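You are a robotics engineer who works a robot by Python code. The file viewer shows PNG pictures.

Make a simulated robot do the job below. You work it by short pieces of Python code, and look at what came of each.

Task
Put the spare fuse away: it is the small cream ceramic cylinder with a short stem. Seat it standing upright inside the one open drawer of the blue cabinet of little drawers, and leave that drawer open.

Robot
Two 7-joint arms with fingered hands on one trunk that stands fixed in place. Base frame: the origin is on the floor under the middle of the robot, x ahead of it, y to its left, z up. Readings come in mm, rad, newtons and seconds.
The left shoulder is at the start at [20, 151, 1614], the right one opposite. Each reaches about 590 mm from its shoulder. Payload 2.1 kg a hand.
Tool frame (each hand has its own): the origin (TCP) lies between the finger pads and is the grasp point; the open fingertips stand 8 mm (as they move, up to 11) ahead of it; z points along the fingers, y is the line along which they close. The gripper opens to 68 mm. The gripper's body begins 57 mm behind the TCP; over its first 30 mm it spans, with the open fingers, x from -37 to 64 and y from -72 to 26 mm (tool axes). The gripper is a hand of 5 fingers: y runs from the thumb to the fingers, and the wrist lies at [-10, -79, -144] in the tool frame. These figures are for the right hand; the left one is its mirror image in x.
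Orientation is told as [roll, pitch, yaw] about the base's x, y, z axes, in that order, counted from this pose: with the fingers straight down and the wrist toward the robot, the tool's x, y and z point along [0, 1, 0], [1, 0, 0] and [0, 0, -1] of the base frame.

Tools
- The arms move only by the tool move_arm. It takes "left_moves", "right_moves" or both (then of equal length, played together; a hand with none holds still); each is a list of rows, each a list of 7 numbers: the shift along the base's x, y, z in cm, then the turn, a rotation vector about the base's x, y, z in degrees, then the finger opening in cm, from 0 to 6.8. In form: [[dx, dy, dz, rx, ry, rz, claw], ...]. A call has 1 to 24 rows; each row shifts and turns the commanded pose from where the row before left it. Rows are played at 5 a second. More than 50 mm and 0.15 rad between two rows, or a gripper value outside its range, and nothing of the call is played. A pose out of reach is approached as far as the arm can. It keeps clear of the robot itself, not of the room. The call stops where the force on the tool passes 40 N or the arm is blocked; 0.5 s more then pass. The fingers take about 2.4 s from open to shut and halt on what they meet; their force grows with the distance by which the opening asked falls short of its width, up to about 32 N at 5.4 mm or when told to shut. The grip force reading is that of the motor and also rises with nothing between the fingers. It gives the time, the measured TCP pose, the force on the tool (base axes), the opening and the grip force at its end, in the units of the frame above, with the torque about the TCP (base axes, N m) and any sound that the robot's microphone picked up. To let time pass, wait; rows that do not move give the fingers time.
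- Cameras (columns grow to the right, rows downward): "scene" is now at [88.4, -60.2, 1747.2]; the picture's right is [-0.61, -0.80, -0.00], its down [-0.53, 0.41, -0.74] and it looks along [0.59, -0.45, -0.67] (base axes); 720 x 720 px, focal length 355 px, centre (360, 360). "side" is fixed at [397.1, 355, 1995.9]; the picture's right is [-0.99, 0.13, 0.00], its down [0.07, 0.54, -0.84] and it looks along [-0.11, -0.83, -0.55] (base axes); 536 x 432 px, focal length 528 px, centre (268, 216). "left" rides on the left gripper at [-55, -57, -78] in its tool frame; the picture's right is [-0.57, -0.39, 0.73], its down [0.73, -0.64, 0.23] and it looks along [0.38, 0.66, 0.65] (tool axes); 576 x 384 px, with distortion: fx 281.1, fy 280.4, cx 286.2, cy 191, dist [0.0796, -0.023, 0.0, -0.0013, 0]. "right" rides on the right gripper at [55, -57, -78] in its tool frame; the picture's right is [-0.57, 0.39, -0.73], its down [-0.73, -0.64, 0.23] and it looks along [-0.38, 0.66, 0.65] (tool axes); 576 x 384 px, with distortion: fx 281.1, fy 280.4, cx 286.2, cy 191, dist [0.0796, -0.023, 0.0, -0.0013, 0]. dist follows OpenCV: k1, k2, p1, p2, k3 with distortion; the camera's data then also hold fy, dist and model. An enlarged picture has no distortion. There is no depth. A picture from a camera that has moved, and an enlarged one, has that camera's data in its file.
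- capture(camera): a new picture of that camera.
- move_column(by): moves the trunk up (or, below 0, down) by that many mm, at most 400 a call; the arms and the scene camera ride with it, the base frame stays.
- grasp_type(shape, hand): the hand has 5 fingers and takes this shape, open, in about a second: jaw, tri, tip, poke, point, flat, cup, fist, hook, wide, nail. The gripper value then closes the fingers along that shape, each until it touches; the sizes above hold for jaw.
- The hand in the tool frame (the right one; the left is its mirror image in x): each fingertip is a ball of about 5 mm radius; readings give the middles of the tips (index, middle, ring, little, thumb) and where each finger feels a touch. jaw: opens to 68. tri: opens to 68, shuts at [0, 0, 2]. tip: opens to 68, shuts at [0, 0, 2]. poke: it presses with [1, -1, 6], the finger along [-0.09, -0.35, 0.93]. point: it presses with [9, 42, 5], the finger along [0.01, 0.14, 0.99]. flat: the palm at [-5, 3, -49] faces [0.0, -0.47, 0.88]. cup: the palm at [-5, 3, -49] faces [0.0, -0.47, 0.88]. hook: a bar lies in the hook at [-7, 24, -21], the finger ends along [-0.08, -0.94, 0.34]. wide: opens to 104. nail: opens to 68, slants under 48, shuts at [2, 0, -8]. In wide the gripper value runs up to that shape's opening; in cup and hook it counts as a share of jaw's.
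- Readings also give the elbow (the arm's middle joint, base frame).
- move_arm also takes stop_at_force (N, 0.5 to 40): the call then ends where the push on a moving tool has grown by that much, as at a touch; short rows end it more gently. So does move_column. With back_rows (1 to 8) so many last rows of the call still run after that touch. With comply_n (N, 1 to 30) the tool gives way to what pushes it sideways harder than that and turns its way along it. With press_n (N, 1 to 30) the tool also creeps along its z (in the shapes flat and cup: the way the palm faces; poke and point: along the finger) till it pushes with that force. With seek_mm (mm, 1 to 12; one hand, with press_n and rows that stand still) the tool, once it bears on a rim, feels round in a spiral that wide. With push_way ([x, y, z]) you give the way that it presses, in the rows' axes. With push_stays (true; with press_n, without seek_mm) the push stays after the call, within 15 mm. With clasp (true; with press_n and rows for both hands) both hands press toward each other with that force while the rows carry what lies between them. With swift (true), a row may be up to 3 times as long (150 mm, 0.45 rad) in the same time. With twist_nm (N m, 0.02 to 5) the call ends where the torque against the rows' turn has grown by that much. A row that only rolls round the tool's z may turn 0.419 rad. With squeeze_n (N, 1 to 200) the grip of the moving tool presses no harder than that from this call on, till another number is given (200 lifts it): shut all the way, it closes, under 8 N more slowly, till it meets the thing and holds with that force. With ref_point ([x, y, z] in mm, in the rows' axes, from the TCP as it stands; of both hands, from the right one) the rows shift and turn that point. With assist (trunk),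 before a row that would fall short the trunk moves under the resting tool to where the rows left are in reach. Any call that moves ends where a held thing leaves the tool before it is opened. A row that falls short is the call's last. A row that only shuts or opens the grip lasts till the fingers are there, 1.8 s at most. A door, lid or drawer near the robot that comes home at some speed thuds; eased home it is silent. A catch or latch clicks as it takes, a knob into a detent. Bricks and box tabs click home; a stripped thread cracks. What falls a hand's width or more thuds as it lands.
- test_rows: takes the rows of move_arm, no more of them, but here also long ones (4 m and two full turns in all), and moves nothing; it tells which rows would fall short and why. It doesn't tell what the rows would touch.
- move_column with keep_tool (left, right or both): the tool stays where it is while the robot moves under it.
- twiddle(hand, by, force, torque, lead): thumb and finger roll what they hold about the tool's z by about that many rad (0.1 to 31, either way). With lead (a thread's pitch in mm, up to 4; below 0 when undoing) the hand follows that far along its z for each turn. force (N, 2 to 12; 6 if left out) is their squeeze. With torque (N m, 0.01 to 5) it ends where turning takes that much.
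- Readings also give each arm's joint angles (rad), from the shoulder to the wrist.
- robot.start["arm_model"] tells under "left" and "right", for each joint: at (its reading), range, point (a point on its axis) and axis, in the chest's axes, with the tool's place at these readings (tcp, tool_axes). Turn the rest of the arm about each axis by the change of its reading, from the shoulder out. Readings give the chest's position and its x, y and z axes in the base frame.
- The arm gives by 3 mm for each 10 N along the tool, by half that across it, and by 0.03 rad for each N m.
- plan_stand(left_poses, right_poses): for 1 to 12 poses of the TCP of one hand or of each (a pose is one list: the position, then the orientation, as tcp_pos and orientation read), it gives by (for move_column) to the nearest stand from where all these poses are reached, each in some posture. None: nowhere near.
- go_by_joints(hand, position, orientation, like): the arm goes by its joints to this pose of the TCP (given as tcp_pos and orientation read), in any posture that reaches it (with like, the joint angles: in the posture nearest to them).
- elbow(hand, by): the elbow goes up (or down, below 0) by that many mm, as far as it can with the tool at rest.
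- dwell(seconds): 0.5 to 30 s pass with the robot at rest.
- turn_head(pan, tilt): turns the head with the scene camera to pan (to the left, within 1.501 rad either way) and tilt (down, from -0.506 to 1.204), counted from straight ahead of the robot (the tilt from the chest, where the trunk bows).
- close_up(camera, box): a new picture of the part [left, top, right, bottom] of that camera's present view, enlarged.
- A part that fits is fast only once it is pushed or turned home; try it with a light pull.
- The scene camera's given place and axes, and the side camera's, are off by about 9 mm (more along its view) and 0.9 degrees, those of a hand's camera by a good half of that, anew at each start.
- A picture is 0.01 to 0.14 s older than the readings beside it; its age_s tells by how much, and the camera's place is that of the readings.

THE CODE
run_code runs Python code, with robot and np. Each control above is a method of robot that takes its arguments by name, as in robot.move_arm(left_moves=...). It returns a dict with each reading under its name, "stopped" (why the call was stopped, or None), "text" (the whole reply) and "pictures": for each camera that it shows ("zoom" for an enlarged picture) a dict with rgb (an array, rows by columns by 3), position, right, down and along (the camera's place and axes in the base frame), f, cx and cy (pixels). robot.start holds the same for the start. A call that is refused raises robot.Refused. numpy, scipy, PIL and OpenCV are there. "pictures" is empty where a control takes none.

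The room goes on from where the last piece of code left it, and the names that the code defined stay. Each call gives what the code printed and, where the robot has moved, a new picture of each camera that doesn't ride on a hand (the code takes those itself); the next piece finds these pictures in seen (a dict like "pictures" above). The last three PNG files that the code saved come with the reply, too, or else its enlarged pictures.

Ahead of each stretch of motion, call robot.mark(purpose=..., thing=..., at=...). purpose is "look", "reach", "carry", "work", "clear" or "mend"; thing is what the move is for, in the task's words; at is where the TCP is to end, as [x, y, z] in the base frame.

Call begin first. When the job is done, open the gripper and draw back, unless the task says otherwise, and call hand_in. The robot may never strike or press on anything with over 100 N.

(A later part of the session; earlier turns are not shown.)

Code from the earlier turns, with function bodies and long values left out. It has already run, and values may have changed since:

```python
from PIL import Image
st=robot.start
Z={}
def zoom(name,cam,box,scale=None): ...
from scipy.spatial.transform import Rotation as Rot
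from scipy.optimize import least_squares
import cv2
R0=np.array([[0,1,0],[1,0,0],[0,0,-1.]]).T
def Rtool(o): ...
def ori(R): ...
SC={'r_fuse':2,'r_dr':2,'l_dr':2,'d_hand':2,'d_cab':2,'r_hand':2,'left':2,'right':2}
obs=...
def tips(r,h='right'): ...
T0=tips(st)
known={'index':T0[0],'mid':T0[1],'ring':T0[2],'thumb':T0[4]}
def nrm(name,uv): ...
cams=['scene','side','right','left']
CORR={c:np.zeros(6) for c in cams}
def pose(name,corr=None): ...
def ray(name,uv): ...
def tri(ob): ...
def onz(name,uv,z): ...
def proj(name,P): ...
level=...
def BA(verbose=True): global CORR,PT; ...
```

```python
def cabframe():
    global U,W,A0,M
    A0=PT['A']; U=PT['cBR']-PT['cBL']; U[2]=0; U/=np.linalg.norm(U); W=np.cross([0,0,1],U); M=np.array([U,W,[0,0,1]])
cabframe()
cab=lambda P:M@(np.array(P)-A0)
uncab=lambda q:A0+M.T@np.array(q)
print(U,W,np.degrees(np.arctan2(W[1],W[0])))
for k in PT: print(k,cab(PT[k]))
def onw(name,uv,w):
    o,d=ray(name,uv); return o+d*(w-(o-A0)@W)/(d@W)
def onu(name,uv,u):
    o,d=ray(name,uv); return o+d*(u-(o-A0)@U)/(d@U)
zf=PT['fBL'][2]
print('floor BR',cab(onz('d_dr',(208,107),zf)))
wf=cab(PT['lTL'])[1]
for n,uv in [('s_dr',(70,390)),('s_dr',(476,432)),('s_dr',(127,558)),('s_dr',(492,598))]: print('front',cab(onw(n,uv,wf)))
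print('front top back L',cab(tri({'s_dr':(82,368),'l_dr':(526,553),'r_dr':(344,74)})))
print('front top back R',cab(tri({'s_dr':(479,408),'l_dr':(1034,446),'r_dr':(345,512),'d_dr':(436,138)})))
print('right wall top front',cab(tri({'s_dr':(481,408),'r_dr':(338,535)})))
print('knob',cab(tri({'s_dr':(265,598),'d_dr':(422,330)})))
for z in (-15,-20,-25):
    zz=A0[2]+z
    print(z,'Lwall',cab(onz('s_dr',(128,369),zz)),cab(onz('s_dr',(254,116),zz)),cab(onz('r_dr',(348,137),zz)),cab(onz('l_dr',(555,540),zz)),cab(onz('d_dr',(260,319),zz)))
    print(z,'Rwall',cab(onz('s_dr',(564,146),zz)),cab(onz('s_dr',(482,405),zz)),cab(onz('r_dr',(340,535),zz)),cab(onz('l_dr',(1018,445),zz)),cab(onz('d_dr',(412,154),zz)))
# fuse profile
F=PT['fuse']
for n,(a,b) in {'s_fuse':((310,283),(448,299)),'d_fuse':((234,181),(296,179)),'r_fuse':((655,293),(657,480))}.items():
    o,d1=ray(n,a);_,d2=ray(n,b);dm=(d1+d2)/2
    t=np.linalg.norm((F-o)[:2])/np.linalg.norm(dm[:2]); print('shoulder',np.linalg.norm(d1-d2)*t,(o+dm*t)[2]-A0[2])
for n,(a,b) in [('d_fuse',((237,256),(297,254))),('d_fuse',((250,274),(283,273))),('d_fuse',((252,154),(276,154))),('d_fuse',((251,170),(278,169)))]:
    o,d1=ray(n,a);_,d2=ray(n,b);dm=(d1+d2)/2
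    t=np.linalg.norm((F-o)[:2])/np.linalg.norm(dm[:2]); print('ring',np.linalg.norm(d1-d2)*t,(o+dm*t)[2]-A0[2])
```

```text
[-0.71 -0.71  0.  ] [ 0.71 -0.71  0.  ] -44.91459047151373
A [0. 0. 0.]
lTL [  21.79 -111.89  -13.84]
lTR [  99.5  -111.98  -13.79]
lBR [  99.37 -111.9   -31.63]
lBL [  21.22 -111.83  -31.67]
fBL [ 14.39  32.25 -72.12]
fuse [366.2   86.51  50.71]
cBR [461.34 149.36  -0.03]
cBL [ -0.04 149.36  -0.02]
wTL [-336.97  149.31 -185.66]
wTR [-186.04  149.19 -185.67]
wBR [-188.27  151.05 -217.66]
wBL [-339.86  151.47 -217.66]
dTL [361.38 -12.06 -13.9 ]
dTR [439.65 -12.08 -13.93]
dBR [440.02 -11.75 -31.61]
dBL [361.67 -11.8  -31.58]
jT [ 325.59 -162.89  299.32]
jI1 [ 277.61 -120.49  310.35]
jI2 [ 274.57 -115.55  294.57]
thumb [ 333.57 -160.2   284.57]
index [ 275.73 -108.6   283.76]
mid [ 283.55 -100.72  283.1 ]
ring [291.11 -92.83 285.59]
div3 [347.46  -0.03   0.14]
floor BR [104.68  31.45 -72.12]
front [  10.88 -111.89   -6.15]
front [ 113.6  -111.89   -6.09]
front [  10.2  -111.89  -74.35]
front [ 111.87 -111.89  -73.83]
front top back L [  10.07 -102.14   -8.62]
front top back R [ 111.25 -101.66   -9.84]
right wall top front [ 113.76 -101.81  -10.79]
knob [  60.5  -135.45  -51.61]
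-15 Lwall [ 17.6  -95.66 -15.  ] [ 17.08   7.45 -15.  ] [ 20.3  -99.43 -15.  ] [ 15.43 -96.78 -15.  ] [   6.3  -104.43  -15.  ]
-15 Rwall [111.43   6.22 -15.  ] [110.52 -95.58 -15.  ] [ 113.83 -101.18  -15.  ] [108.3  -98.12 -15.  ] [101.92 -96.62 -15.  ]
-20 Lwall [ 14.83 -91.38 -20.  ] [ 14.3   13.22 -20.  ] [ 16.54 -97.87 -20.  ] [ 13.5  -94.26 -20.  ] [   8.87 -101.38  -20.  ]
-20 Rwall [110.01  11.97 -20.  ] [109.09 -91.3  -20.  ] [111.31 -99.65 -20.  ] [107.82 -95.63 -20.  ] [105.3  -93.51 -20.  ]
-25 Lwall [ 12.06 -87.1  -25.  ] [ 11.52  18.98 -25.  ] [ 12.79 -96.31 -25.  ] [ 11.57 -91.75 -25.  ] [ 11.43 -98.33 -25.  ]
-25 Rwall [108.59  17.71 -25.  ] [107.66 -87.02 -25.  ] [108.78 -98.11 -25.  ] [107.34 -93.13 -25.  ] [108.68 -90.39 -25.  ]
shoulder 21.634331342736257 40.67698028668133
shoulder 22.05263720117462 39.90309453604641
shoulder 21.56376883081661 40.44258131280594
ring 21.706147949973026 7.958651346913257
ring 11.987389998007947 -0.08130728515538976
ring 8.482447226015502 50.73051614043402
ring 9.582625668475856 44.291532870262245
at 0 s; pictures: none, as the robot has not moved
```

```python
last=st
def bez(ps,t):
    ps=[np.array(p,float) for p in ps]
    while len(ps)>1: ps=[a*(1-t)+b*t for a,b in zip(ps,ps[1:])]
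    return ps[0]
def ease(t): return t*t*(3-2*t)
def path(ctrl,Ra,Rb,ga,gb,n):
    ts=np.linspace(0,1,400);P=np.array([bez(ctrl,t) for t in ts]);s=np.r_[0,np.cumsum(np.linalg.norm(np.diff(P,axis=0),axis=1))];s/=s[-1]
    rv=Rot.from_matrix(Rb@Ra.T).as_rotvec(degrees=True)
    rows=[];pp=P[0];pe=0
    for i in range(1,n+1):
        e=ease(i/n);p=np.array([np.interp(e,s,P[:,j]) for j in range(3)])
        rows.append([float(v) for v in [*((p-pp)/10),*(rv*(e-pe)),ga+(gb-ga)*e]]);pp=p;pe=e
    return rows
Rg=Rtool([0,0,np.radians(-40)]); Rp=Rtool([0,0,np.radians(15)])
p0=np.array(st['right_tcp_pos']); 
pre=PT['fuse']+Rg@[1.3,0,0]+[0,0,26]
rows1=path([p0,p0+(pre-p0)*[.6,.6,.25],pre+[0,0,70],pre],Rtool(st['right_orientation']),Rg,6.8,4.6,14)
print(pre);print(np.array(rows1))
print(robot.test_rows(right_moves=rows1)['text'])
pl=uncab([60,-56,-42]);print(pl)
d=(pl-pre)/10
print(robot.test_rows(right_moves=rows1+[[0,0,-4.6,0,0,0,4.6],[0,0,4.6,0,0,0,2],[d[0],d[1],0,0,0,55,2],[0,0,d[2],0,0,0,2]])['text'])
```

```text
[ 321.54 -510.05 1494.2 ]
[[ 0.22 -0.38 -0.17  0.   -0.   -0.58  6.77]
 [ 0.61 -1.06 -0.49  0.01 -0.01 -1.63  6.68]
 [ 0.93 -1.61 -0.81  0.01 -0.01 -2.51  6.54]
 [ 1.17 -2.03 -1.12  0.01 -0.01 -3.21  6.36]
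 [ 1.33 -2.3  -1.44  0.01 -0.02 -3.73  6.16]
 [ 1.4  -2.43 -1.74  0.01 -0.02 -4.08  5.93]
 [ 1.4  -2.42 -2.02  0.01 -0.02 -4.26  5.7 ]
 [ 1.3  -2.26 -2.25  0.01 -0.02 -4.26  5.47]
 [ 1.13 -1.96 -2.4   0.01 -0.02 -4.08  5.24]
 [ 0.89 -1.53 -2.44  0.01 -0.02 -3.73  5.04]
 [ 0.59 -1.02 -2.31  0.01 -0.01 -3.21  4.86]
 [ 0.3  -0.51 -1.94  0.01 -0.01 -2.51  4.72]
 [ 0.09 -0.15 -1.31  0.01 -0.01 -1.63  4.63]
 [ 0.01 -0.01 -0.47  0.   -0.   -0.58  4.6 ]]
every row is in reach
right fingertips at the last pose, as now bent (base frame): [[351.0, -530.0, 1494.0], [345.0, -539.0, 1493.0], [338.0, -548.0, 1496.0], [330.0, -554.0, 1508.0], [289.0, -484.0, 1494.0]]
[ 435.98 -193.59 1375.49]
right hand would fall short: row 18 (row 18: joint 1, 2 at its end (1 is at the shoulder); short by 25.0 mm and 0.0 rad; another posture of the arm reaches the last pose; with assist the robot looks for a place from which the rows are in reach)
right fingertips at the last pose, as now bent (base frame): [[469.0, -178.0, 1375.0], [473.0, -189.0, 1374.0], [476.0, -199.0, 1377.0], [477.0, -210.0, 1389.0], [396.0, -202.0, 1376.0]]
at 0 s; pictures: scene, side
```

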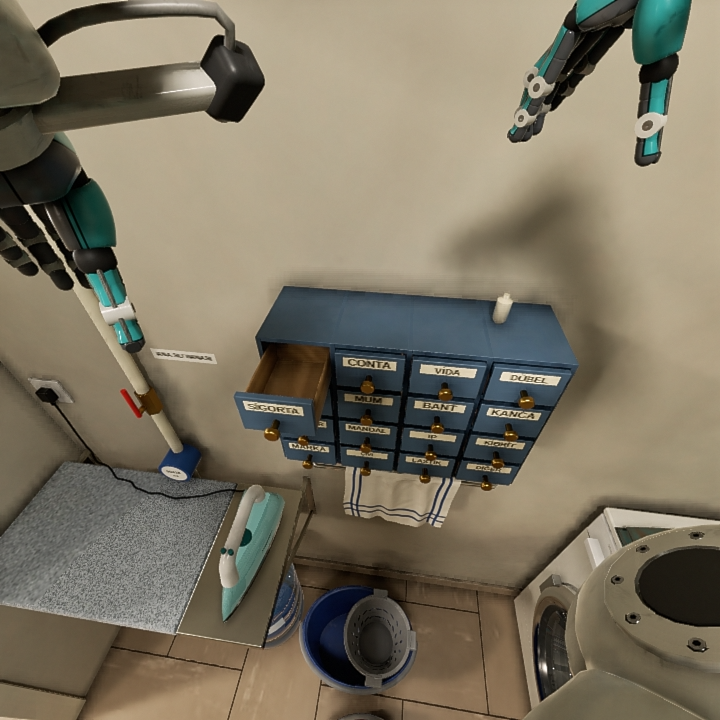

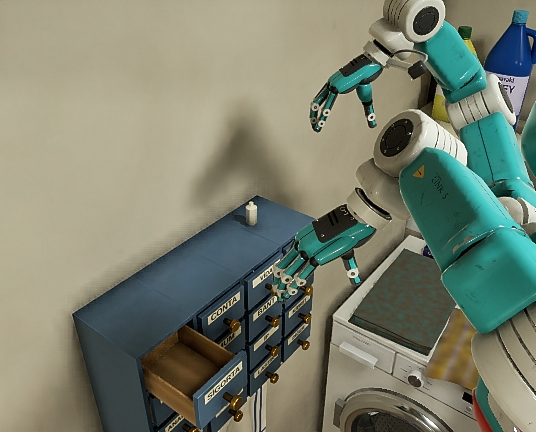

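```python
am=st['arm_model']['right']
qa=np.array(am['at']);rng=np.array(am['range']);pts=np.array(am['point']);axs=np.array(am['axis']);axs/=np.linalg.norm(axs,axis=1)[:,None]
Cp=np.array(st['chest position']);Ca=np.array(st['chest axes']).T
def fk(q):
    R=np.eye(3);t=np.zeros(3);J=[]
    for i in range(7):
        J.append(R@pts[i]+t)
        Ri=Rot.from_rotvec(axs[i]*(q[i]-qa[i])).as_matrix()
        t=t+R@(pts[i]-Ri@pts[i]);R=R@Ri
    return Cp+Ca@(R@np.array(am['tcp'])+t),Ca@R@np.array(am['tool_axes']).T,Cp+np.array(J)@Ca.T
print(fk(qa))
def ik(p,R,q0,wq=1.0):
    def f(q):
        a,B,_=fk(q);return np.r_[a-p,300*Rot.from_matrix(B@R.T).as_rotvec(),wq*(q-q0)]
    s=least_squares(f,np.clip(q0,rng[:,0]+.01,rng[:,1]-.01),bounds=(rng[:,0],rng[:,1]));return s.x,np.linalg.norm(s.fun[:6])
rs=np.random.RandomState(0)
for nm,p,R in [('pre',pre,Rg),('place',pl,Rp)]:
    out=[]
    for i in range(40):
        q,e=ik(p,R,rng[:,0]+rs.rand(7)*(rng[:,1]-rng[:,0]),.3)
        if e<1: out.append(np.r_[q,fk(q)[2][3],np.minimum(q-rng[:,0],rng[:,1]-q).min()])
    out=np.array(out);print(nm);print(out[np.argsort(out[:,0])])
for yaw in (-40,-25,-10,0,15,30):
    print(yaw,robot.test_rows(right_moves=rows1+[[0,0,-4.6,0,0,0,4.6],[0,0,4.6,0,0,0,2],[d[0],d[1],0,0,0,yaw+40,2],[0,0,d[2],0,0,0,2]])['text'].split('\n')[0])
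```

```text
(array([ 203.94, -310.1 , 1706.64]), array([[-0.,  1.,  0.],
       [ 1.,  0., -0.],
       [-0.,  0., -1.]]), array([[  20.6 ,  -91.6 , 1614.77],
       [  20.6 , -150.8 , 1614.85],
       [   5.86, -211.24, 1635.46],
       [ -11.67, -349.79, 1702.62],
       [  30.17, -355.5 , 1757.5 ],
       [ 124.52, -319.8 , 1850.33],
       [ 157.6 , -319.91, 1806.44]]))
pre
[[  -1.15    1.75    1.15    0.99    1.44   -0.98    0.34   80.76 -361.74 1630.15    0.  ]
 [  -1.09    1.75    1.06    0.99    1.46   -0.97    0.34   80.79 -361.56 1632.27    0.06]
 [  -0.87    1.79    0.74    0.99    1.56   -0.91    0.34   81.45 -360.39 1641.64    0.28]
 [  -0.72    2.29   -0.46    0.99   -0.09    0.49    2.91  126.81 -322.31 1702.32    0.09]
 [  -0.68    2.25   -0.39    0.99    2.86   -0.5    -0.12  120.58 -327.15 1700.      0.  ]
 [  -0.68    2.25   -0.39    0.99    2.86   -0.5    -0.12  120.58 -327.15 1700.01    0.  ]
 [  -0.68    1.87    0.37    0.99    1.74   -0.81    0.33   84.53 -357.02 1656.48    0.47]
 [  -0.67    1.87    0.36    0.99    1.75   -0.81    0.33   84.66 -356.88 1656.95    0.48]
 [  -0.61    1.94    0.16    0.99   -1.23    0.73   -2.84   88.74 -352.99 1667.95    0.16]
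 [   0.8     1.11    0.04    0.99    0.67   -1.39    0.09  107.88 -346.4  1565.26    0.62]
 [   0.8     1.16   -0.08    0.99   -2.37    1.35   -3.    101.43 -350.62 1571.55    0.  ]
 [   0.8     1.16   -0.08    0.99   -2.37    1.35   -3.    101.44 -350.62 1571.55    0.  ]
 [   0.81    1.2    -0.16    0.99   -2.31    1.32   -2.98   98.08 -352.8  1575.72    0.03]
 [   0.83    0.99    0.24    0.99    0.45   -1.46   -0.02  122.6  -336.24 1555.3     0.55]
 [   0.89    0.89    0.4     0.99    0.27   -1.5    -0.13  136.26 -326.46 1550.79    0.51]
 [   0.99    1.33   -0.61    0.99    1.08   -1.19    0.26   87.02 -359.57 1596.35    0.81]
 [   1.02    0.73    0.66    0.99   -0.07   -1.52   -0.32  160.84 -308.15 1552.35    0.49]
 [   1.18    1.37   -0.91    0.99    1.18   -1.14    0.29   84.02 -361.11 1605.6     0.87]
 [   1.22    0.58    0.97    0.99   -0.47   -1.45   -0.55  186.28 -288.05 1569.67    0.55]
 [   1.26    0.56    1.02    0.99    2.6     1.43    2.56  189.92 -284.93 1574.01    0.26]
 [   1.35    1.39   -1.15    0.99    1.24   -1.1     0.31   82.62 -361.7  1611.64    0.91]
 [   1.46    1.4    -1.29    0.99   -1.87    1.08   -2.83   81.87 -361.94 1614.76    0.17]
 [   1.47    1.4    -1.31    0.99   -1.86    1.08   -2.83   81.81 -361.96 1615.14    0.17]
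 [   1.61    0.46    1.5     0.99   -1.11   -1.17   -0.83  204.86 -270.26 1624.66    0.83]
 [   1.73    0.46    1.66    0.99    1.84    1.07    2.26  203.08 -270.15 1642.62    0.74]
 [   1.75    0.46    1.68    0.99    1.82    1.05    2.26  202.59 -270.35 1644.89    0.74]
 [   2.07    0.55    2.1     0.99    1.24    0.73    2.28  179.85 -284.12 1686.8     0.46]
 [   2.19    0.62    2.27    0.99    0.93    0.62    2.37  165.68 -293.85 1697.32    0.29]
 [   2.26    0.68    2.39    0.99    0.68    0.55    2.49  154.61 -301.7  1701.92    0.18]
 [   2.36    0.77    2.55    0.99    0.27    0.5     2.71  139.11 -313.03 1704.01    0.02]]
place
[[   0.65    0.35   -0.13    1.33    0.52   -1.32   -0.21  166.04 -221.75 1466.01    0.69]
 [   0.65    0.15    0.14    1.33    0.3    -1.41   -0.41  171.59 -186.72 1459.12    0.55]
 [   0.66    0.1     0.2     1.33    0.25   -1.42   -0.46  173.35 -178.58 1459.17    0.51]
 [   0.67    0.42   -0.24    1.33   -2.54    1.28    3.    164.73 -235.07 1471.79    0.  ]
 [   0.68    0.03    0.3     1.33    0.16   -1.44   -0.54  176.69 -164.88 1460.65    0.43]
 [   0.68    0.47   -0.32    1.33    0.66   -1.24   -0.09  164.4  -243.56 1476.8     0.77]
 [   0.7    -0.02    0.37    1.33    0.11   -1.44   -0.59  179.   -156.45 1462.48    0.39]
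 [   0.71   -0.04    0.4     1.33    0.08   -1.45   -0.62  180.09 -152.72 1463.53    0.36]
 [   0.82    0.67   -0.7     1.33    0.87   -1.07    0.1   165.75 -273.87 1504.74    0.93]
 [   0.85    0.7    -0.77    1.33    0.9    -1.05    0.13  166.42 -277.6  1509.98    0.96]
 [   0.86    0.71   -0.8     1.33   -2.22    1.03   -3.    166.66 -279.29 1512.41    0.  ]
 [   0.86    0.71   -0.8     1.33   -2.22    1.03   -3.    166.66 -279.29 1512.41    0.  ]
 [   0.86    0.71   -0.8     1.33   -2.22    1.03   -3.    166.66 -279.29 1512.41    0.  ]
 [   0.89   -0.29    0.86    1.33    2.86    1.41    2.19  197.83 -106.98 1492.36    0.  ]
 [   1.07   -0.39    1.19    1.33    2.64    1.33    1.99  209.88  -88.98 1521.68    0.01]
 [   1.09   -0.4     1.23    1.33    2.62    1.32    1.96  211.3   -87.53 1525.63    0.  ]
 [   1.22    0.84   -1.43    1.33    1.17   -0.77    0.34  176.68 -295.8  1560.58    1.13]
 [   1.23    0.84   -1.47    1.33    1.18   -0.75    0.34  177.26 -295.98 1562.79    1.1 ]
 [   1.5    -0.4     1.91    1.33   -0.89   -1.05   -1.51  229.83  -87.56 1591.52    0.  ]
 [   1.5    -0.4     1.91    1.33    2.25    1.05    1.63  229.87  -87.52 1591.94    0.  ]
 [   1.5    -0.4     1.91    1.33    2.25    1.05    1.63  229.87  -87.52 1591.94    0.  ]
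 [   1.64   -0.34    2.16    1.33    2.11    0.92    1.52  234.16  -98.78 1615.89    0.07]
 [   1.83   -0.15    2.57    1.33   -1.25   -0.67   -1.78  236.72 -132.34 1650.38    0.  ]
 [   1.83    0.62   -2.57    1.33   -1.42    0.23   -2.67  205.86 -265.9  1642.17    0.  ]
 [   1.83   -0.15    2.57    1.33    1.89    0.67    1.36  236.7  -132.17 1650.41    0.  ]]
-40 right hand would fall short: row 18 (row 18: joint 1, 2 at its end (1 is at the shoulder); short by 90.0 mm and 0.0 rad; another posture of the arm reaches the last pose; with assist the robot looks for a place from which the rows are in reach)
-25 right hand would fall short: row 18 (row 18: joint 1, 2 at its end (1 is at the shoulder); short by 51.0 mm and 0.0 rad; another posture of the arm reaches the last pose; with assist the robot looks for a place from which the rows are in reach)
-10 right hand would fall short: row 18 (row 18: joint 1, 2 at its end (1 is at the shoulder); short by 33.0 mm and 0.0 rad; another posture of the arm reaches the last pose; with assist the robot looks for a place from which the rows are in reach)
0 right hand would fall short: row 18 (row 18: joint 1, 2 at its end (1 is at the shoulder); short by 27.0 mm and 0.0 rad; another posture of the arm reaches the last pose; with assist the robot looks for a place from which the rows are in reach)
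15 right hand would fall short: row 18 (row 18: joint 1, 2 at its end (1 is at the shoulder); short by 25.0 mm and 0.0 rad; another posture of the arm reaches the last pose; with assist the robot looks for a place from which the rows are in reach)
30 right hand would fall short: row 18 (row 18: joint 1, 2, 5 at its end (1 is at the shoulder); short by 34.0 mm and 0.0 rad; another posture of the arm reaches the last pose; with assist the robot looks for a place from which the rows are in reach)
at 0 s; pictures: scene, side
```

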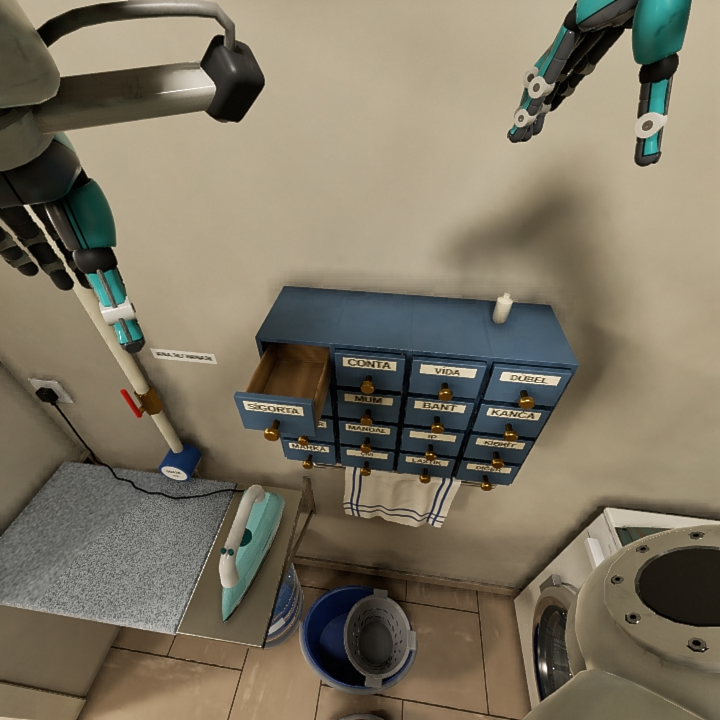

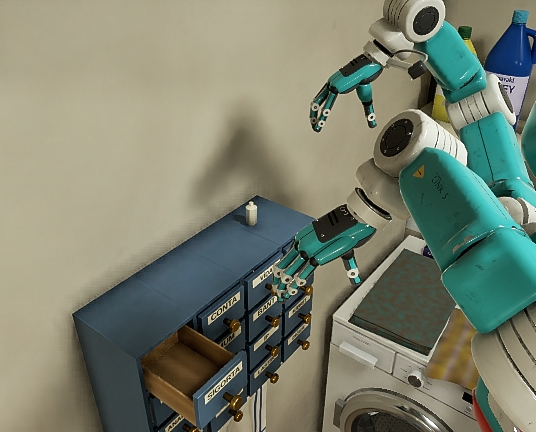

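```python
pre2=pre+[0,0,35]-W*10
qt,e=ik(pre2,Rg,np.array([0.9,1.1,-0.1,1.0,0.8,-1.35,0.15]));print(qt,e)
for t in np.linspace(0,1,11):
    p,R,J=fk(qa+(qt-qa)*t)
    print(round(t,1),'tcp',cab(p),'finger',cab(p+R@[-10,48,0]),'wrist',cab(J[5]),'elbow',J[3],np.degrees(ori(R)))
```

```text
[ 0.89  1.21 -0.11  1.07  0.78 -1.47  0.16] 0.001651632382232454
0.0 tcp [ 306.34 -138.06  289.15] finger [279.52 -97.01 289.24] wrist [ 369.29 -187.46  432.84] elbow [ -11.67 -349.79 1702.62] [-0.09 -0.09  0.01]
0.1 tcp [ 315.18 -107.95  286.02] finger [291.86 -64.92 288.85] wrist [ 383.54 -166.01  423.88] elbow [  -4.1  -356.34 1688.89] [ 1.9  -3.78 -4.67]
0.2 tcp [324.87 -78.6  278.94] finger [305.4  -33.85 283.61] wrist [ 395.54 -144.48  412.03] elbow [   4.45 -361.59 1675.24] [ 3.88 -6.39 -9.61]
0.3 tcp [334.69 -50.54 267.78] finger [319.24  -4.35 273.44] wrist [ 404.92 -123.13  397.58] elbow [  13.92 -365.48 1661.82] [  5.66  -7.95 -14.63]
0.4 tcp [344.   -24.26 252.68] finger [332.55  23.05 258.58] wrist [ 411.36 -102.24  380.86] elbow [  24.24 -368.01 1648.74] [  7.04  -8.53 -19.55]
0.5 tcp [352.19  -0.24 234.  ] finger [344.57  47.88 239.55] wrist [414.64 -82.08 362.26] elbow [  35.33 -369.13 1636.13] [  7.84  -8.26 -24.19]
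0.6 tcp [358.8   21.15 212.34] finger [354.72  69.78 217.06] wrist [414.62 -62.94 342.19] elbow [  47.1  -368.86 1624.1 ] [  7.92  -7.29 -28.41]
0.7 tcp [363.49  39.6  188.41] finger [362.57  88.49 192.03] wrist [411.23 -45.08 321.07] elbow [  59.43 -367.2  1612.75] [  7.19  -5.82 -32.13]
0.8 tcp [366.08  54.95 163.06] finger [367.9  103.89 165.44] wrist [404.51 -28.77 299.31] elbow [  72.22 -364.14 1602.19] [  5.61  -4.01 -35.31]
0.9 tcp [366.53  67.18 137.2 ] finger [370.61 116.03 138.33] wrist [394.56 -14.23 277.33] elbow [  85.35 -359.72 1592.49] [  3.2   -2.02 -37.94]
1.0 tcp [364.91  76.4  111.71] finger [370.76 125.08 111.71] wrist [381.57  -1.67 255.51] elbow [  98.69 -353.95 1583.73] [  0.   0. -40.]
at 0 s; pictures: none, as the robot has not moved
```

```python
robot.mark(purpose='reach',thing='spare fuse',at=[float(v) for v in pre+[0,0,-46]])
last=robot.go_by_joints(hand='right',position=pre2.tolist(),orientation=[0,0,float(np.radians(-40))],like=qt.tolist())
print(last['text'])
def cap(name,cam,scale=2):
    p=robot.capture(camera=cam)['pictures'][cam];p['cam']=cam;Z[name]=p;SC[name]=scale
    im=Image.fromarray(p['rgb']);im.resize((im.width*scale,im.height*scale),Image.LANCZOS).save(name+'.png');return p
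cap('r1','right');print(proj('r1',PT['fuse']))
```

```text
t: 2.0
left_tcp_pos: [294.8, -57.2, 1646.1]
left_orientation: [0.001, 0.001, 0.002]
left_ft_force: [0.5, -0.6, -0.5]
left_torque: [-0.03, 0.0, -0.02]
left_opening: 67.6
left_grip_force: 0.0
left_shape: jaw
left_fingertips: [[-4.0, 38.1, 2.0], [6.7, 39.0, 3.5], [18.3, 38.8, -0.5], [28.4, 36.9, -12.4], [-0.4, -38.9, 1.1]]
left_joint angles: [2.239, 0.136, -1.477, 1.632, 1.597, -1.667, 1.497]
left_elbow: [189.8, 156.9, 1752.3]
right_tcp_pos: [316.2, -505.6, 1528.5]
right_orientation: [0.001, 0.003, -0.699]
right_ft_force: [-0.8, 0.4, -0.2]
right_torque: [0.0, -0.01, 0.0]
right_opening: 67.8
right_grip_force: 0.0
right_shape: jaw
right_fingertips: [[3.7, 38.2, 1.8], [-6.7, 38.5, 3.0], [-17.3, 39.5, 0.0], [-27.8, 37.0, -13.0], [-0.6, -39.0, 1.4]]
right_joint angles: [0.881, 1.216, -0.101, 1.086, 0.784, -1.485, 0.173]
right_elbow: [96.8, -355.3, 1584.7]
trunk travel left (down, up): [-852.0, 51.0]
chest position: [5.5, -5.8, 1612.4]
chest axes: [[1.0, 0.0001, -0.0031], [-0.0001, 1.0, 0.0028], [0.0031, -0.0028, 1.0]]
head pan, tilt: [-0.651, 0.731]
[424.95 511.84]
at 2 s; pictures: scene, side, r1.png
```

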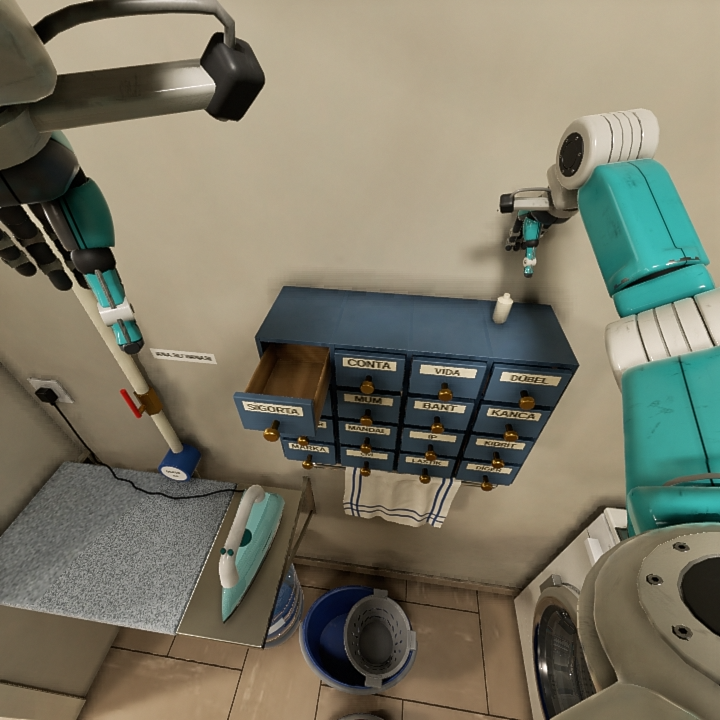

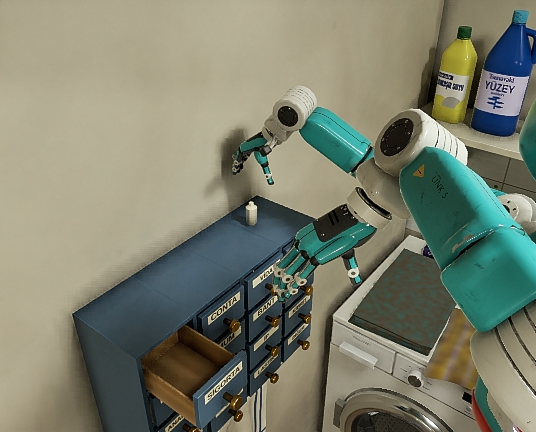

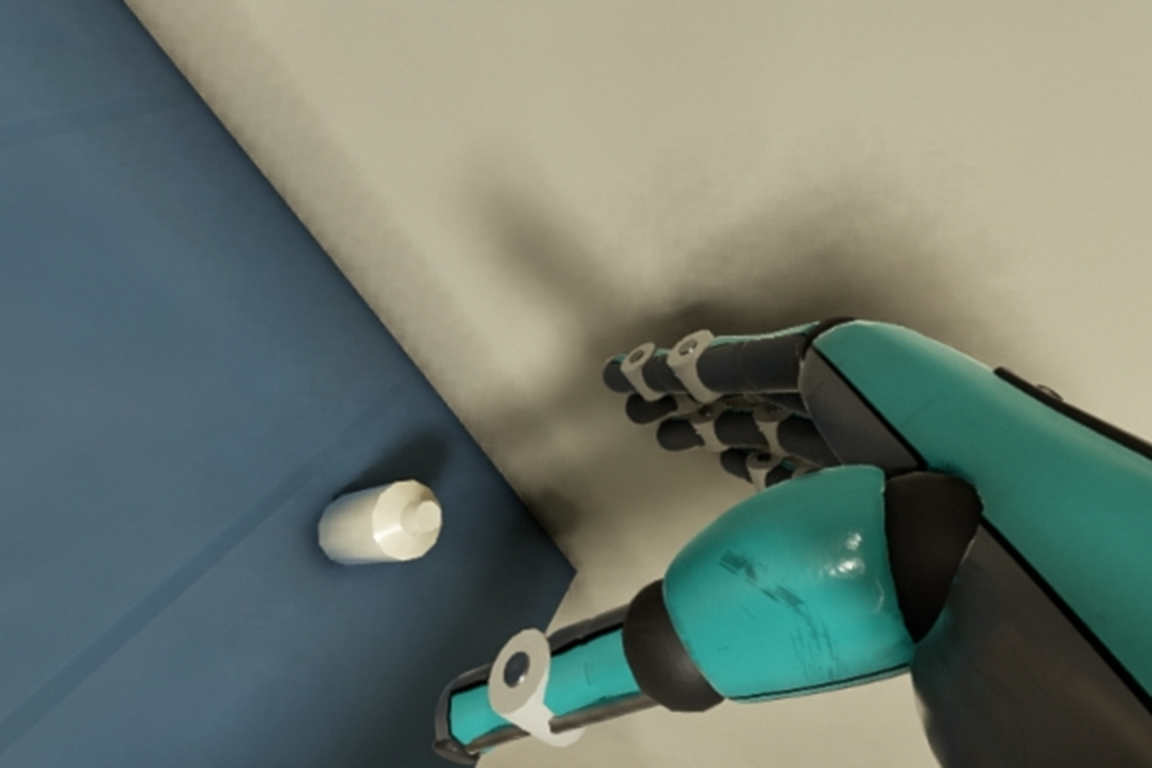

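```python
S1=last
zoom('r1z','right',[150,215,300,315],2);SC['r1z']=2
zoom('s1z','scene',[465,215,580,330])
zoom('d1z','side',[200,140,312,230],2);SC['d1z']=2
T1=tips(S1)
def tw(r,p): return np.array(r['right_tcp_pos'])+Rtool(r['right_orientation'])@p
def tt(r,P): return Rtool(r['right_orientation']).T@(np.array(P)-np.array(r['right_tcp_pos']))
for n in ['r1z','s1z','d1z']:
    print(n,'fuse',proj(n,PT['fuse']),'cBR',proj(n,PT['cBR']),'thumb',proj(n,T1[4]),'index',proj(n,T1[0]),[ (k,proj(n,tw(S1,tt(st,PT[k])))) for k in ('jT','jI1','jI2')])
```

```text
r1z (384, 576, 3) 1091.6 520.5 -91.9 [ 308.9 -427.  1607.7] [ 0.26 -0.71 -0.65]
s1z (720, 720, 3) 2224.0 -657.4 907.8 [  89.3  -61.3 1746.8] [ 0.59 -0.45 -0.67]
d1z (432, 536, 3) 2527.4 325.4 364.4 [ 397.1  355.  1995.9] [-0.11 -0.83 -0.55]
r1z fuse [474.36 316.72] cBR [1048.42  535.73] thumb [ 637.55 1082.55] index [1214.16 -206.18] [('jT', array([808.49, 917.47])), ('jI1', array([1476.04, -321.96])), ('jI2', array([1278.71, -287.5 ]))]
s1z fuse [264.73 497.76] cBR [537.7  562.29] thumb [401.96 367.47] index [278.89 203.1 ] [('jT', array([381.05, 289.65])), ('jI1', array([290.71, 105.27])), ('jI2', array([269.43, 164.45]))]
d1z fuse [491.68 599.95] cBR [546.09 529.38] thumb [685.8  403.44] index [340.57 310.44] [('jT', array([646.65, 345.01])), ('jI1', array([353.68, 215.47])), ('jI2', array([336.27, 278.95]))]
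at 2 s; pictures: r1z.png, s1z.png, d1z.png
```

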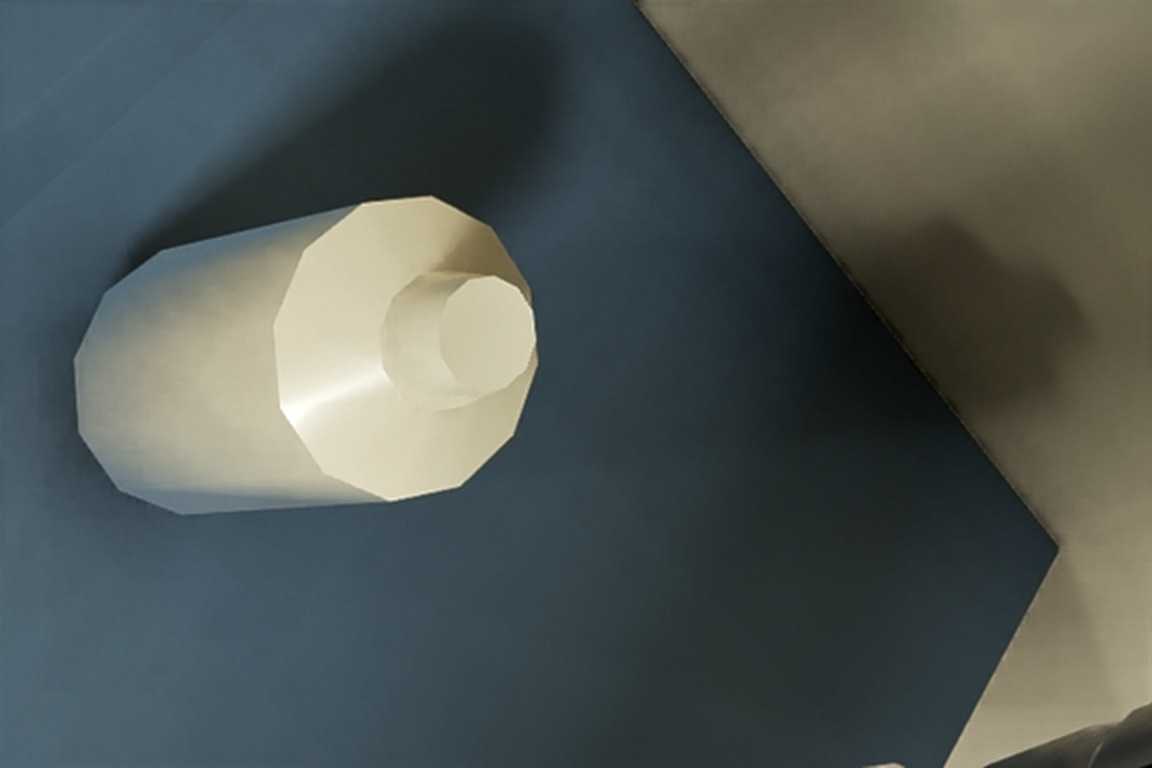

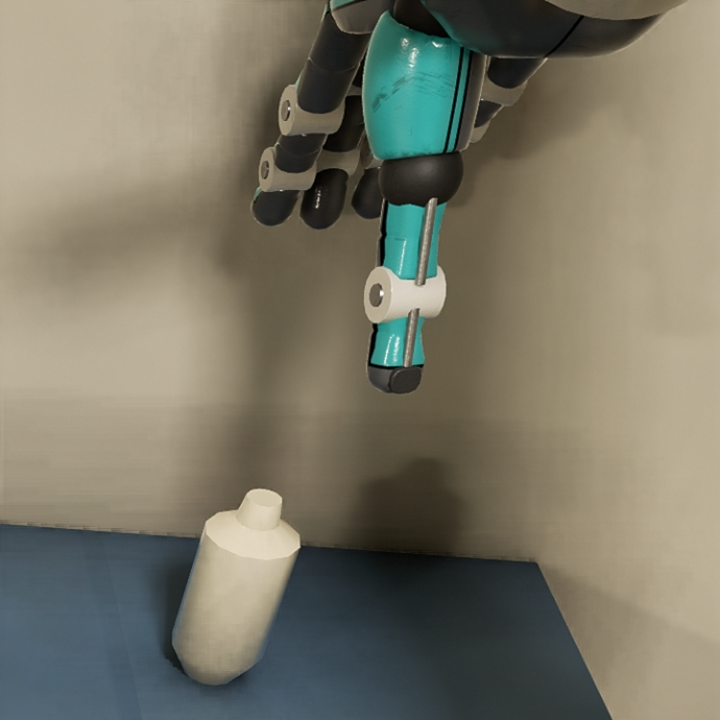

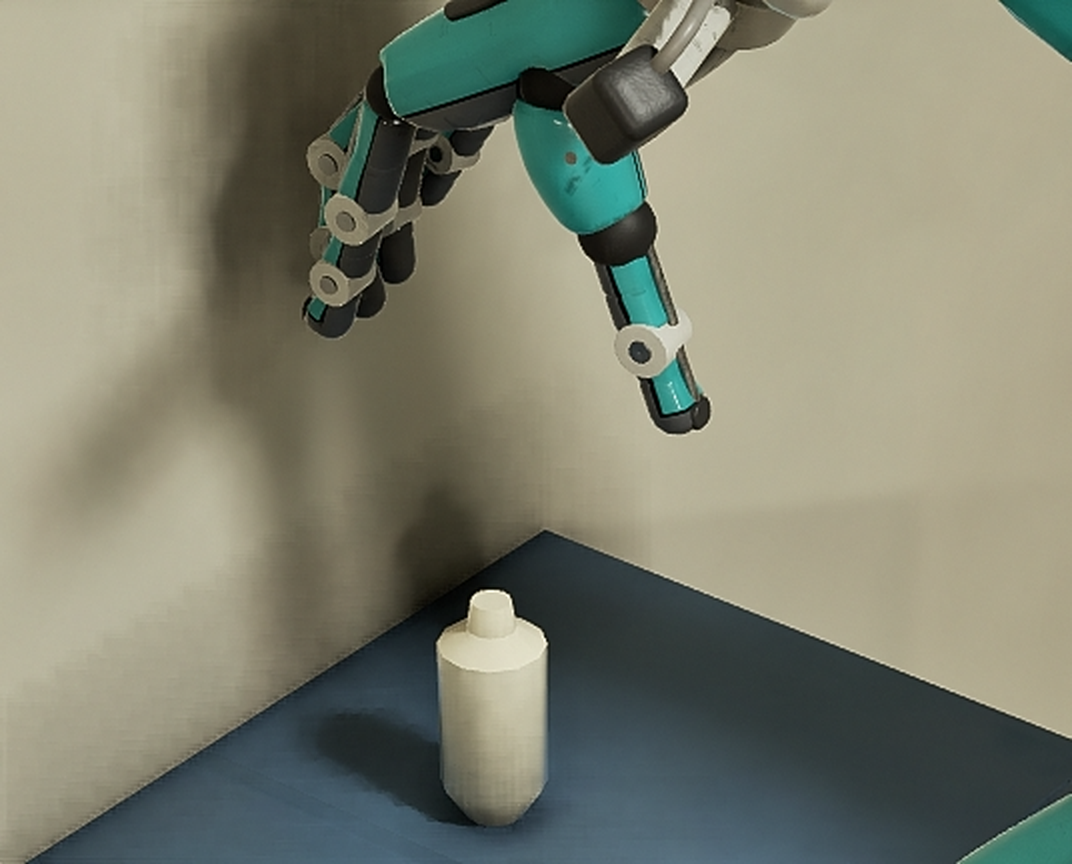

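```python
JT={k:tt(st,PT[k]) for k in ('jT','jI1','jI2')}
obs['fuse'].update({'r1z':(487,334),'s1z':(264,498),'d1z':(491,600)})
obs['cBR'].update({'r1z':(1059,547),'s1z':(537,562),'d1z':(546,530)})
obs['jT_1']={'s1z':(376,294),'d1z':(639,352)}
obs['jI1_1']={'s1z':(286,110),'d1z':(346,221)}
obs['jI2_1']={'s1z':(264,170),'d1z':(329,285)}
obs['thumb_1']={'s1z':(394,366),'d1z':(676,406)}
obs['index_1']={'s1z':(272,205),'d1z':(330,314)}
obs['mid_1']={'s1z':(320,209)}
for k in JT: known[k+'_1']=tw(S1,JT[k])
known['thumb_1']=T1[4];known['index_1']=T1[0];known['mid_1']=T1[1]
BA();cabframe()
print('fuse in tool',tt(S1,PT['fuse']))
print('fuse, new views only',tri({'r1z':(487,334),'s1z':(264,498),'d1z':(491,600)}))
for k in ('fuse','fBL','cBR','lTL'):print(k,cab(PT[k]))
# shoulder ring of the fuse (12-gon), cut with its plane
V=[(432,195),(362,203),(303,251),(274,327),(280,407),(324,473),(392,501),(460,487),(514,434),(538,361),(490,226)]
Q=np.array([onz('r1z',v,PT['fuse'][2]-10) for v in V])
s=least_squares(lambda x:np.linalg.norm(Q[:,:2]-x[:2],axis=1)-x[2],[*PT['fuse'][:2],11]);print(s.x,s.fun)
```

```text
res lTL d_dr [-0.51  2.25]
  res lTR s_dr [-1.61  0.75]
  res thumb s_hand [2.61 0.32]
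cost 26.249070920748444 126
scene [-1.28 -4.17  2.66] [-0.06  0.35  0.02]
side [-2.96 -0.69 12.18] [ 0.51 -0.07 -0.13]
right [-4.06 -2.   -3.38] [ 0.38 -0.01  0.16]
left [-0.05  5.84  1.33] [ 0.37 -0.19 -0.16]
A [ 515.9  -192.03 1419.34] [1.36 1.1  0.81]
lTL [ 422.08 -128.61 1405.38] [1.31 1.18 0.97]
lTR [ 367.38 -183.09 1405.44] [1.07 1.01 0.98]
lBR [ 367.52 -183.09 1387.74] [1.08 1.01 0.98]
lBL [ 422.51 -128.3  1387.69] [1.31 1.18 0.97]
fBL [ 528.38 -225.01 1347.77] [1.79 1.12 1.59]
fuse [ 319.39 -510.7  1469.69] [0.35 0.62 0.68]
cBR [ 296.42 -622.24 1419.38] [0.35 0.93 0.8 ]
cBL [ 620.93 -297.2  1419.32] [1.56 1.28 0.89]
wTL [ 856.43  -61.36 1235.55] [4.46 1.69 2.89]
wTR [ 750.65 -166.96 1235.54] [3.45 1.46 2.87]
wBR [ 753.48 -166.78 1203.83] [3.69 1.49 3.24]
wBL [ 859.96  -60.94 1203.83] [4.69 1.69 3.26]
dTL [ 253.36 -437.68 1405.34] [0.62 0.94 1.03]
dTR [ 198.18 -492.8  1405.31] [0.57 1.08 1.03]
dBR [ 198.14 -493.29 1387.75] [0.58 1.07 1.03]
dBL [ 253.32 -438.07 1387.78] [0.64 0.94 1.04]
jT [ 172.58 -305.59 1716.76] [0.51 0.49 0.47]
jI1 [ 236.28 -301.64 1727.82] [0.49 0.49 0.45]
jI2 [ 241.88 -303.01 1712.1 ] [0.49 0.49 0.43]
thumb [ 168.91 -313.45 1702.  ] [0.52 0.65 0.47]
index [ 246.14 -309.   1701.27] [0.5  0.64 0.44]
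mid [ 246.33 -320.25 1700.59] [0.52 0.59 0.46]
ring [ 246.5  -331.09 1703.09] [0.75 0.71 0.48]
div3 [ 271.57 -436.23 1419.48] [0.53 0.86 0.87]
jT_1 [ 293.79 -477.62 1541.77] [0.43 0.6  0.5 ]
jI1_1 [ 345.1  -515.74 1552.83] [0.45 0.61 0.48]
jI2_1 [ 348.58 -520.26 1536.95] [0.45 0.6  0.51]
thumb_1 [ 286.46 -480.98 1527.62] [0.46 0.6  0.54]
index_1 [ 348.02 -527.41 1526.73] [0.45 0.6  0.49]
mid_1 [ 341.1  -535.81 1525.79] [0.57 0.72 0.58]
fuse in tool [-1.91  5.9  58.79]
fuse, new views only [ 319.37 -510.6  1469.74]
fuse [364.36  86.09  50.36]
fBL [ 14.52  32.13 -71.57]
cBR [459.52 148.64   0.04]
lTL [  21.41 -111.2   -13.95]
[ 319.41 -510.77   11.12] [ 0.04  0.02  0.03 -0.06  0.01  0.   -0.03  0.05  0.02 -0.03 -0.05]
at 2 s; pictures: none, as the robot has not moved
```

```python
F=PT['fuse'].copy(); ztop=1419.5
g=np.array([F[0],F[1],ztop+31])+Rg@[1.2,0,0]
p=np.array(last['right_tcp_pos'])
rows=path([p,np.r_[g[:2],p[2]-25],np.r_[g[:2],g[2]+30],g],Rtool(last['right_orientation']),Rg,6.8,3.6,9)
pl=uncab([59.5,-56,-71.6+31]);d=(pl-g)/10
t=robot.test_rows(right_moves=rows+[[0,0,3,0,0,0,2],[d[0],d[1],0,0,0,55,2],[0,0,d[2]-3,0,0,0,2]]);print(t['text'])
if t['text'].startswith('every'):
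    robot.mark(purpose='reach',thing='spare fuse',at=g.tolist())
    last=robot.move_arm(right_moves=rows);print(last['text'])
    print('target',g,'fuse top in tool',tt(last,F),'at tips',tt(last,[F[0],F[1],ztop+28]))
    zoom('r2z','right',[190,170,400,310],2);SC['r2z']=2
    zoom('s2z','scene',[460,255,550,345])
    zoom('d2z','side',[205,170,305,250],2);SC['d2z']=2
    print([proj(n,F) for n in('r2z','s2z','d2z')])
```

```text
every row is in reach
right fingertips at the last pose, as now bent (base frame): [[468.0, -178.0, 1378.0], [472.0, -189.0, 1377.0], [475.0, -199.0, 1380.0], [476.0, -209.0, 1393.0], [395.0, -202.0, 1378.0]]
t: 4.3
left_tcp_pos: [295.4, -56.8, 1646.0]
left_orientation: [0.001, 0.001, 0.002]
left_ft_force: [0.0, 0.0, -0.2]
left_torque: [-0.03, 0.01, -0.02]
left_opening: 67.6
left_grip_force: 0.1
left_shape: jaw
left_fingertips: [[-4.0, 38.1, 2.0], [6.7, 39.0, 3.5], [18.3, 38.8, -0.5], [28.4, 36.9, -12.4], [-0.4, -38.9, 1.1]]
left_joint angles: [2.239, 0.136, -1.477, 1.632, 1.597, -1.667, 1.497]
left_elbow: [189.8, 156.9, 1752.3]
right_tcp_pos: [321.2, -511.3, 1451.6]
right_orientation: [0.002, -0.004, -0.699]
right_ft_force: [0.7, -0.3, 0.2]
right_torque: [-0.02, -0.02, 0.0]
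right_opening: 36.9
right_grip_force: 0.0
right_shape: jaw
right_fingertips: [[4.3, 22.6, 2.6], [-7.5, 22.7, 3.5], [-18.0, 22.7, 0.4], [-28.5, 23.9, -8.0], [0.3, -22.8, 1.8]]
right_joint angles: [0.525, 1.168, 0.016, 1.065, 0.831, -1.222, 0.215]
right_elbow: [85.3, -354.4, 1548.0]
right joints allow a turn about the tool's z of: [1.222, -0.524]
trunk travel left (down, up): [-852.0, 51.0]
chest position: [5.9, -5.5, 1612.4]
chest axes: [[1.0, 0.0, -0.0034], [0.0, 1.0, 0.0026], [0.0034, -0.0026, 1.0]]
head pan, tilt: [-0.651, 0.731]
target [ 320.16 -509.78 1450.5 ] fuse top in tool [ -0.67  -1.69 -18.1 ] at tips [-0.71 -1.78  4.09]
r2z (384, 576, 3) 777.8 263.9 58.1 [ 313.  -432.2 1529.3] [ 0.27 -0.72 -0.64]
s2z (720, 720, 3) 2841.8 -800.0 840.0 [  89.8  -61.  1746.8] [ 0.59 -0.45 -0.67]
d2z (432, 536, 3) 2830.7 337.7 248.2 [ 397.1  355.  1995.9] [-0.11 -0.83 -0.55]
[array([742.16, 459.18]), array([380.62, 316.91]), array([495.99, 352.37])]
at 4 s; pictures: scene, side, r2z.png, s2z.png, d2z.png
```

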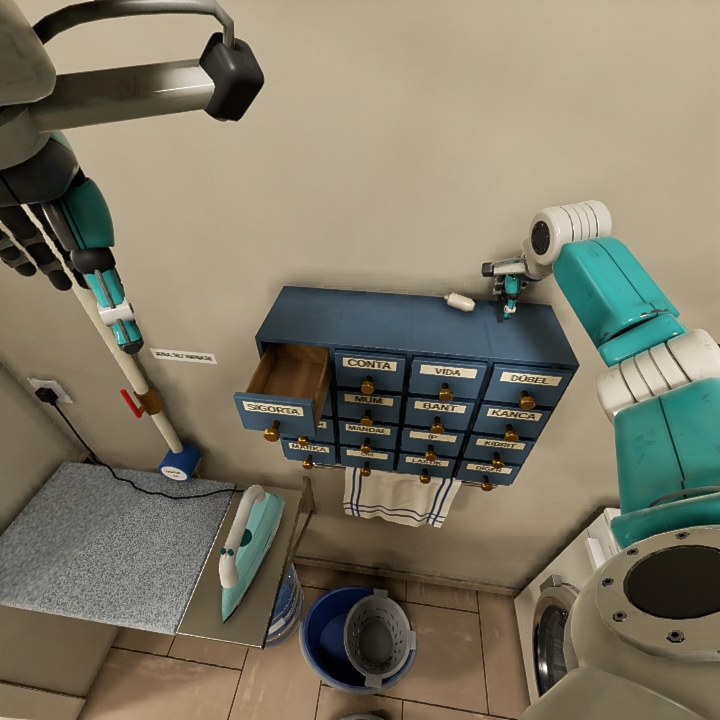

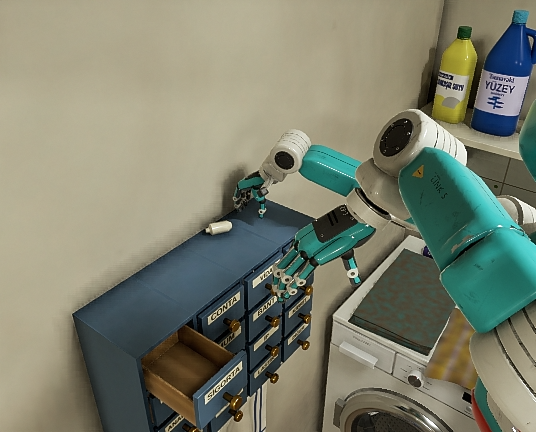

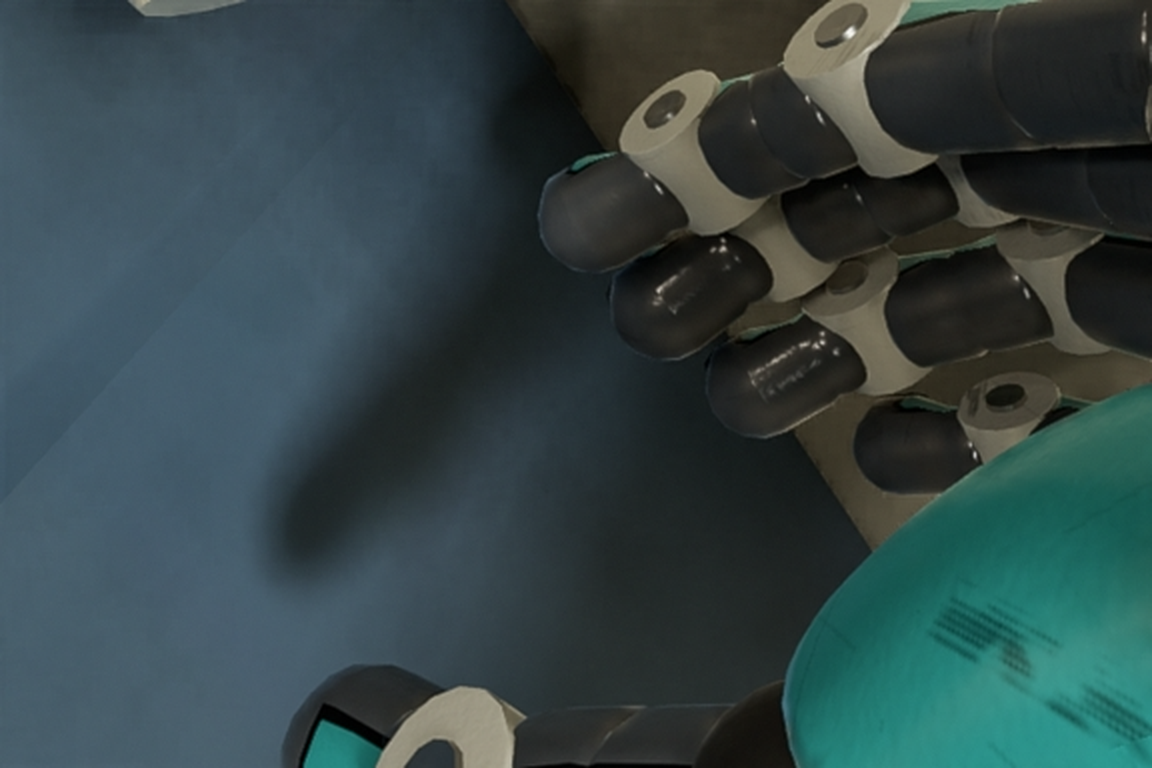

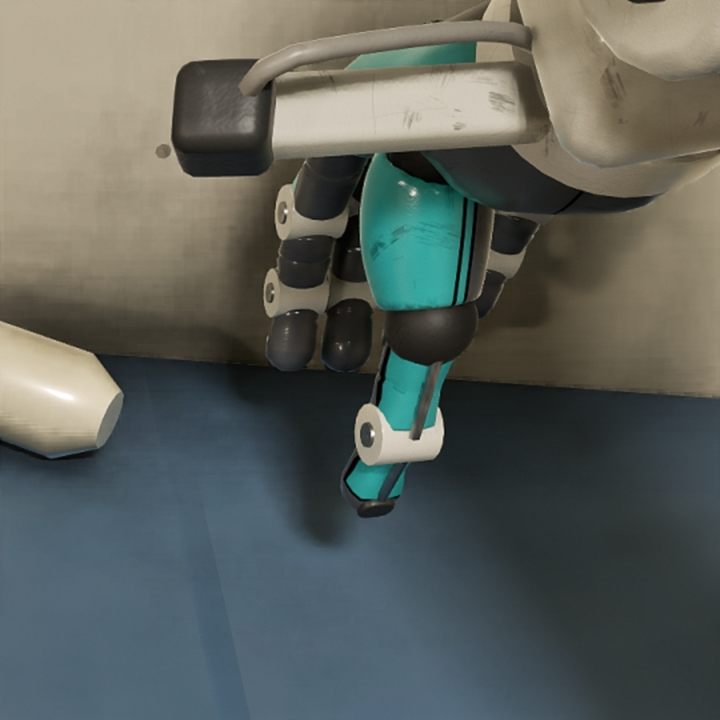

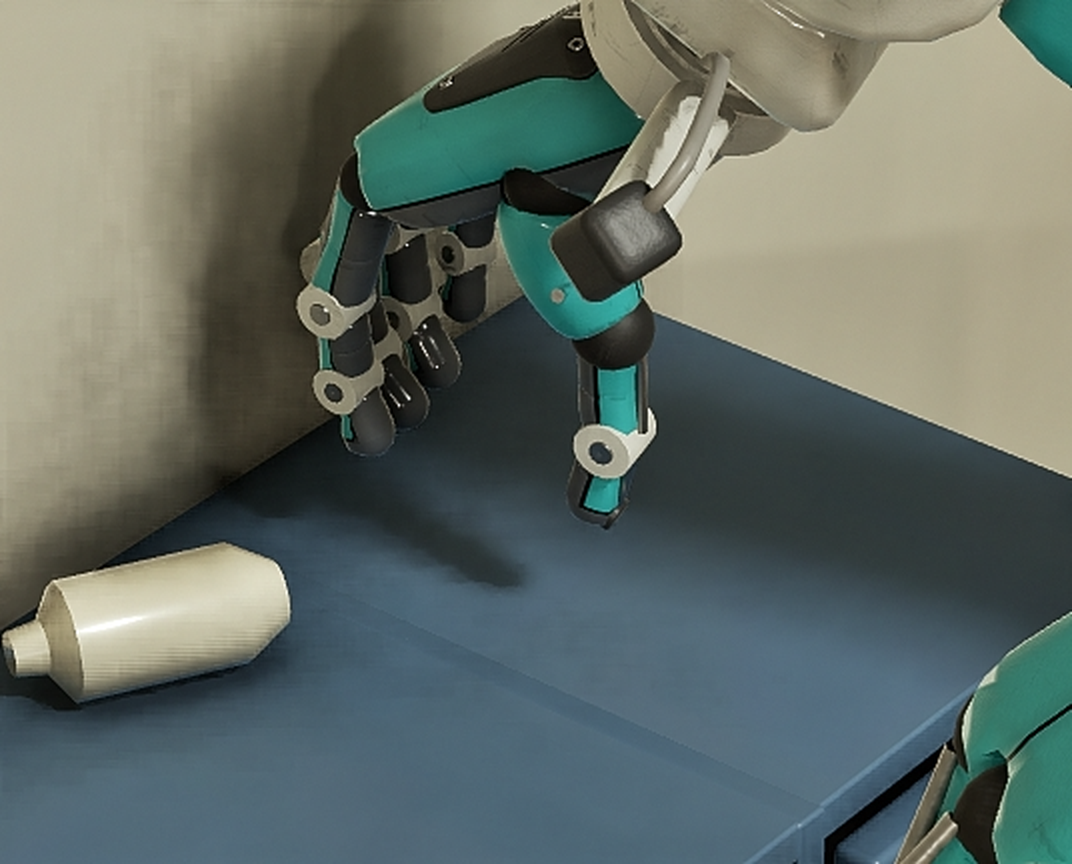

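```python
S2=last
cap('r2','right')
zoom('s3z','scene',[425,270,495,340])
zoom('d3z','side',[180,198,260,262],2);SC['d3z']=2
```

```text
s3z (720, 720, 3) 3653.8 -668.6 925.7 [  89.8  -61.  1746.8] [ 0.59 -0.45 -0.67]
d3z (432, 536, 3) 3538.4 589.6 122.2 [ 397.1  355.  1995.9] [-0.11 -0.83 -0.55]
at 4 s; pictures: r2.png, s3z.png, d3z.png
```

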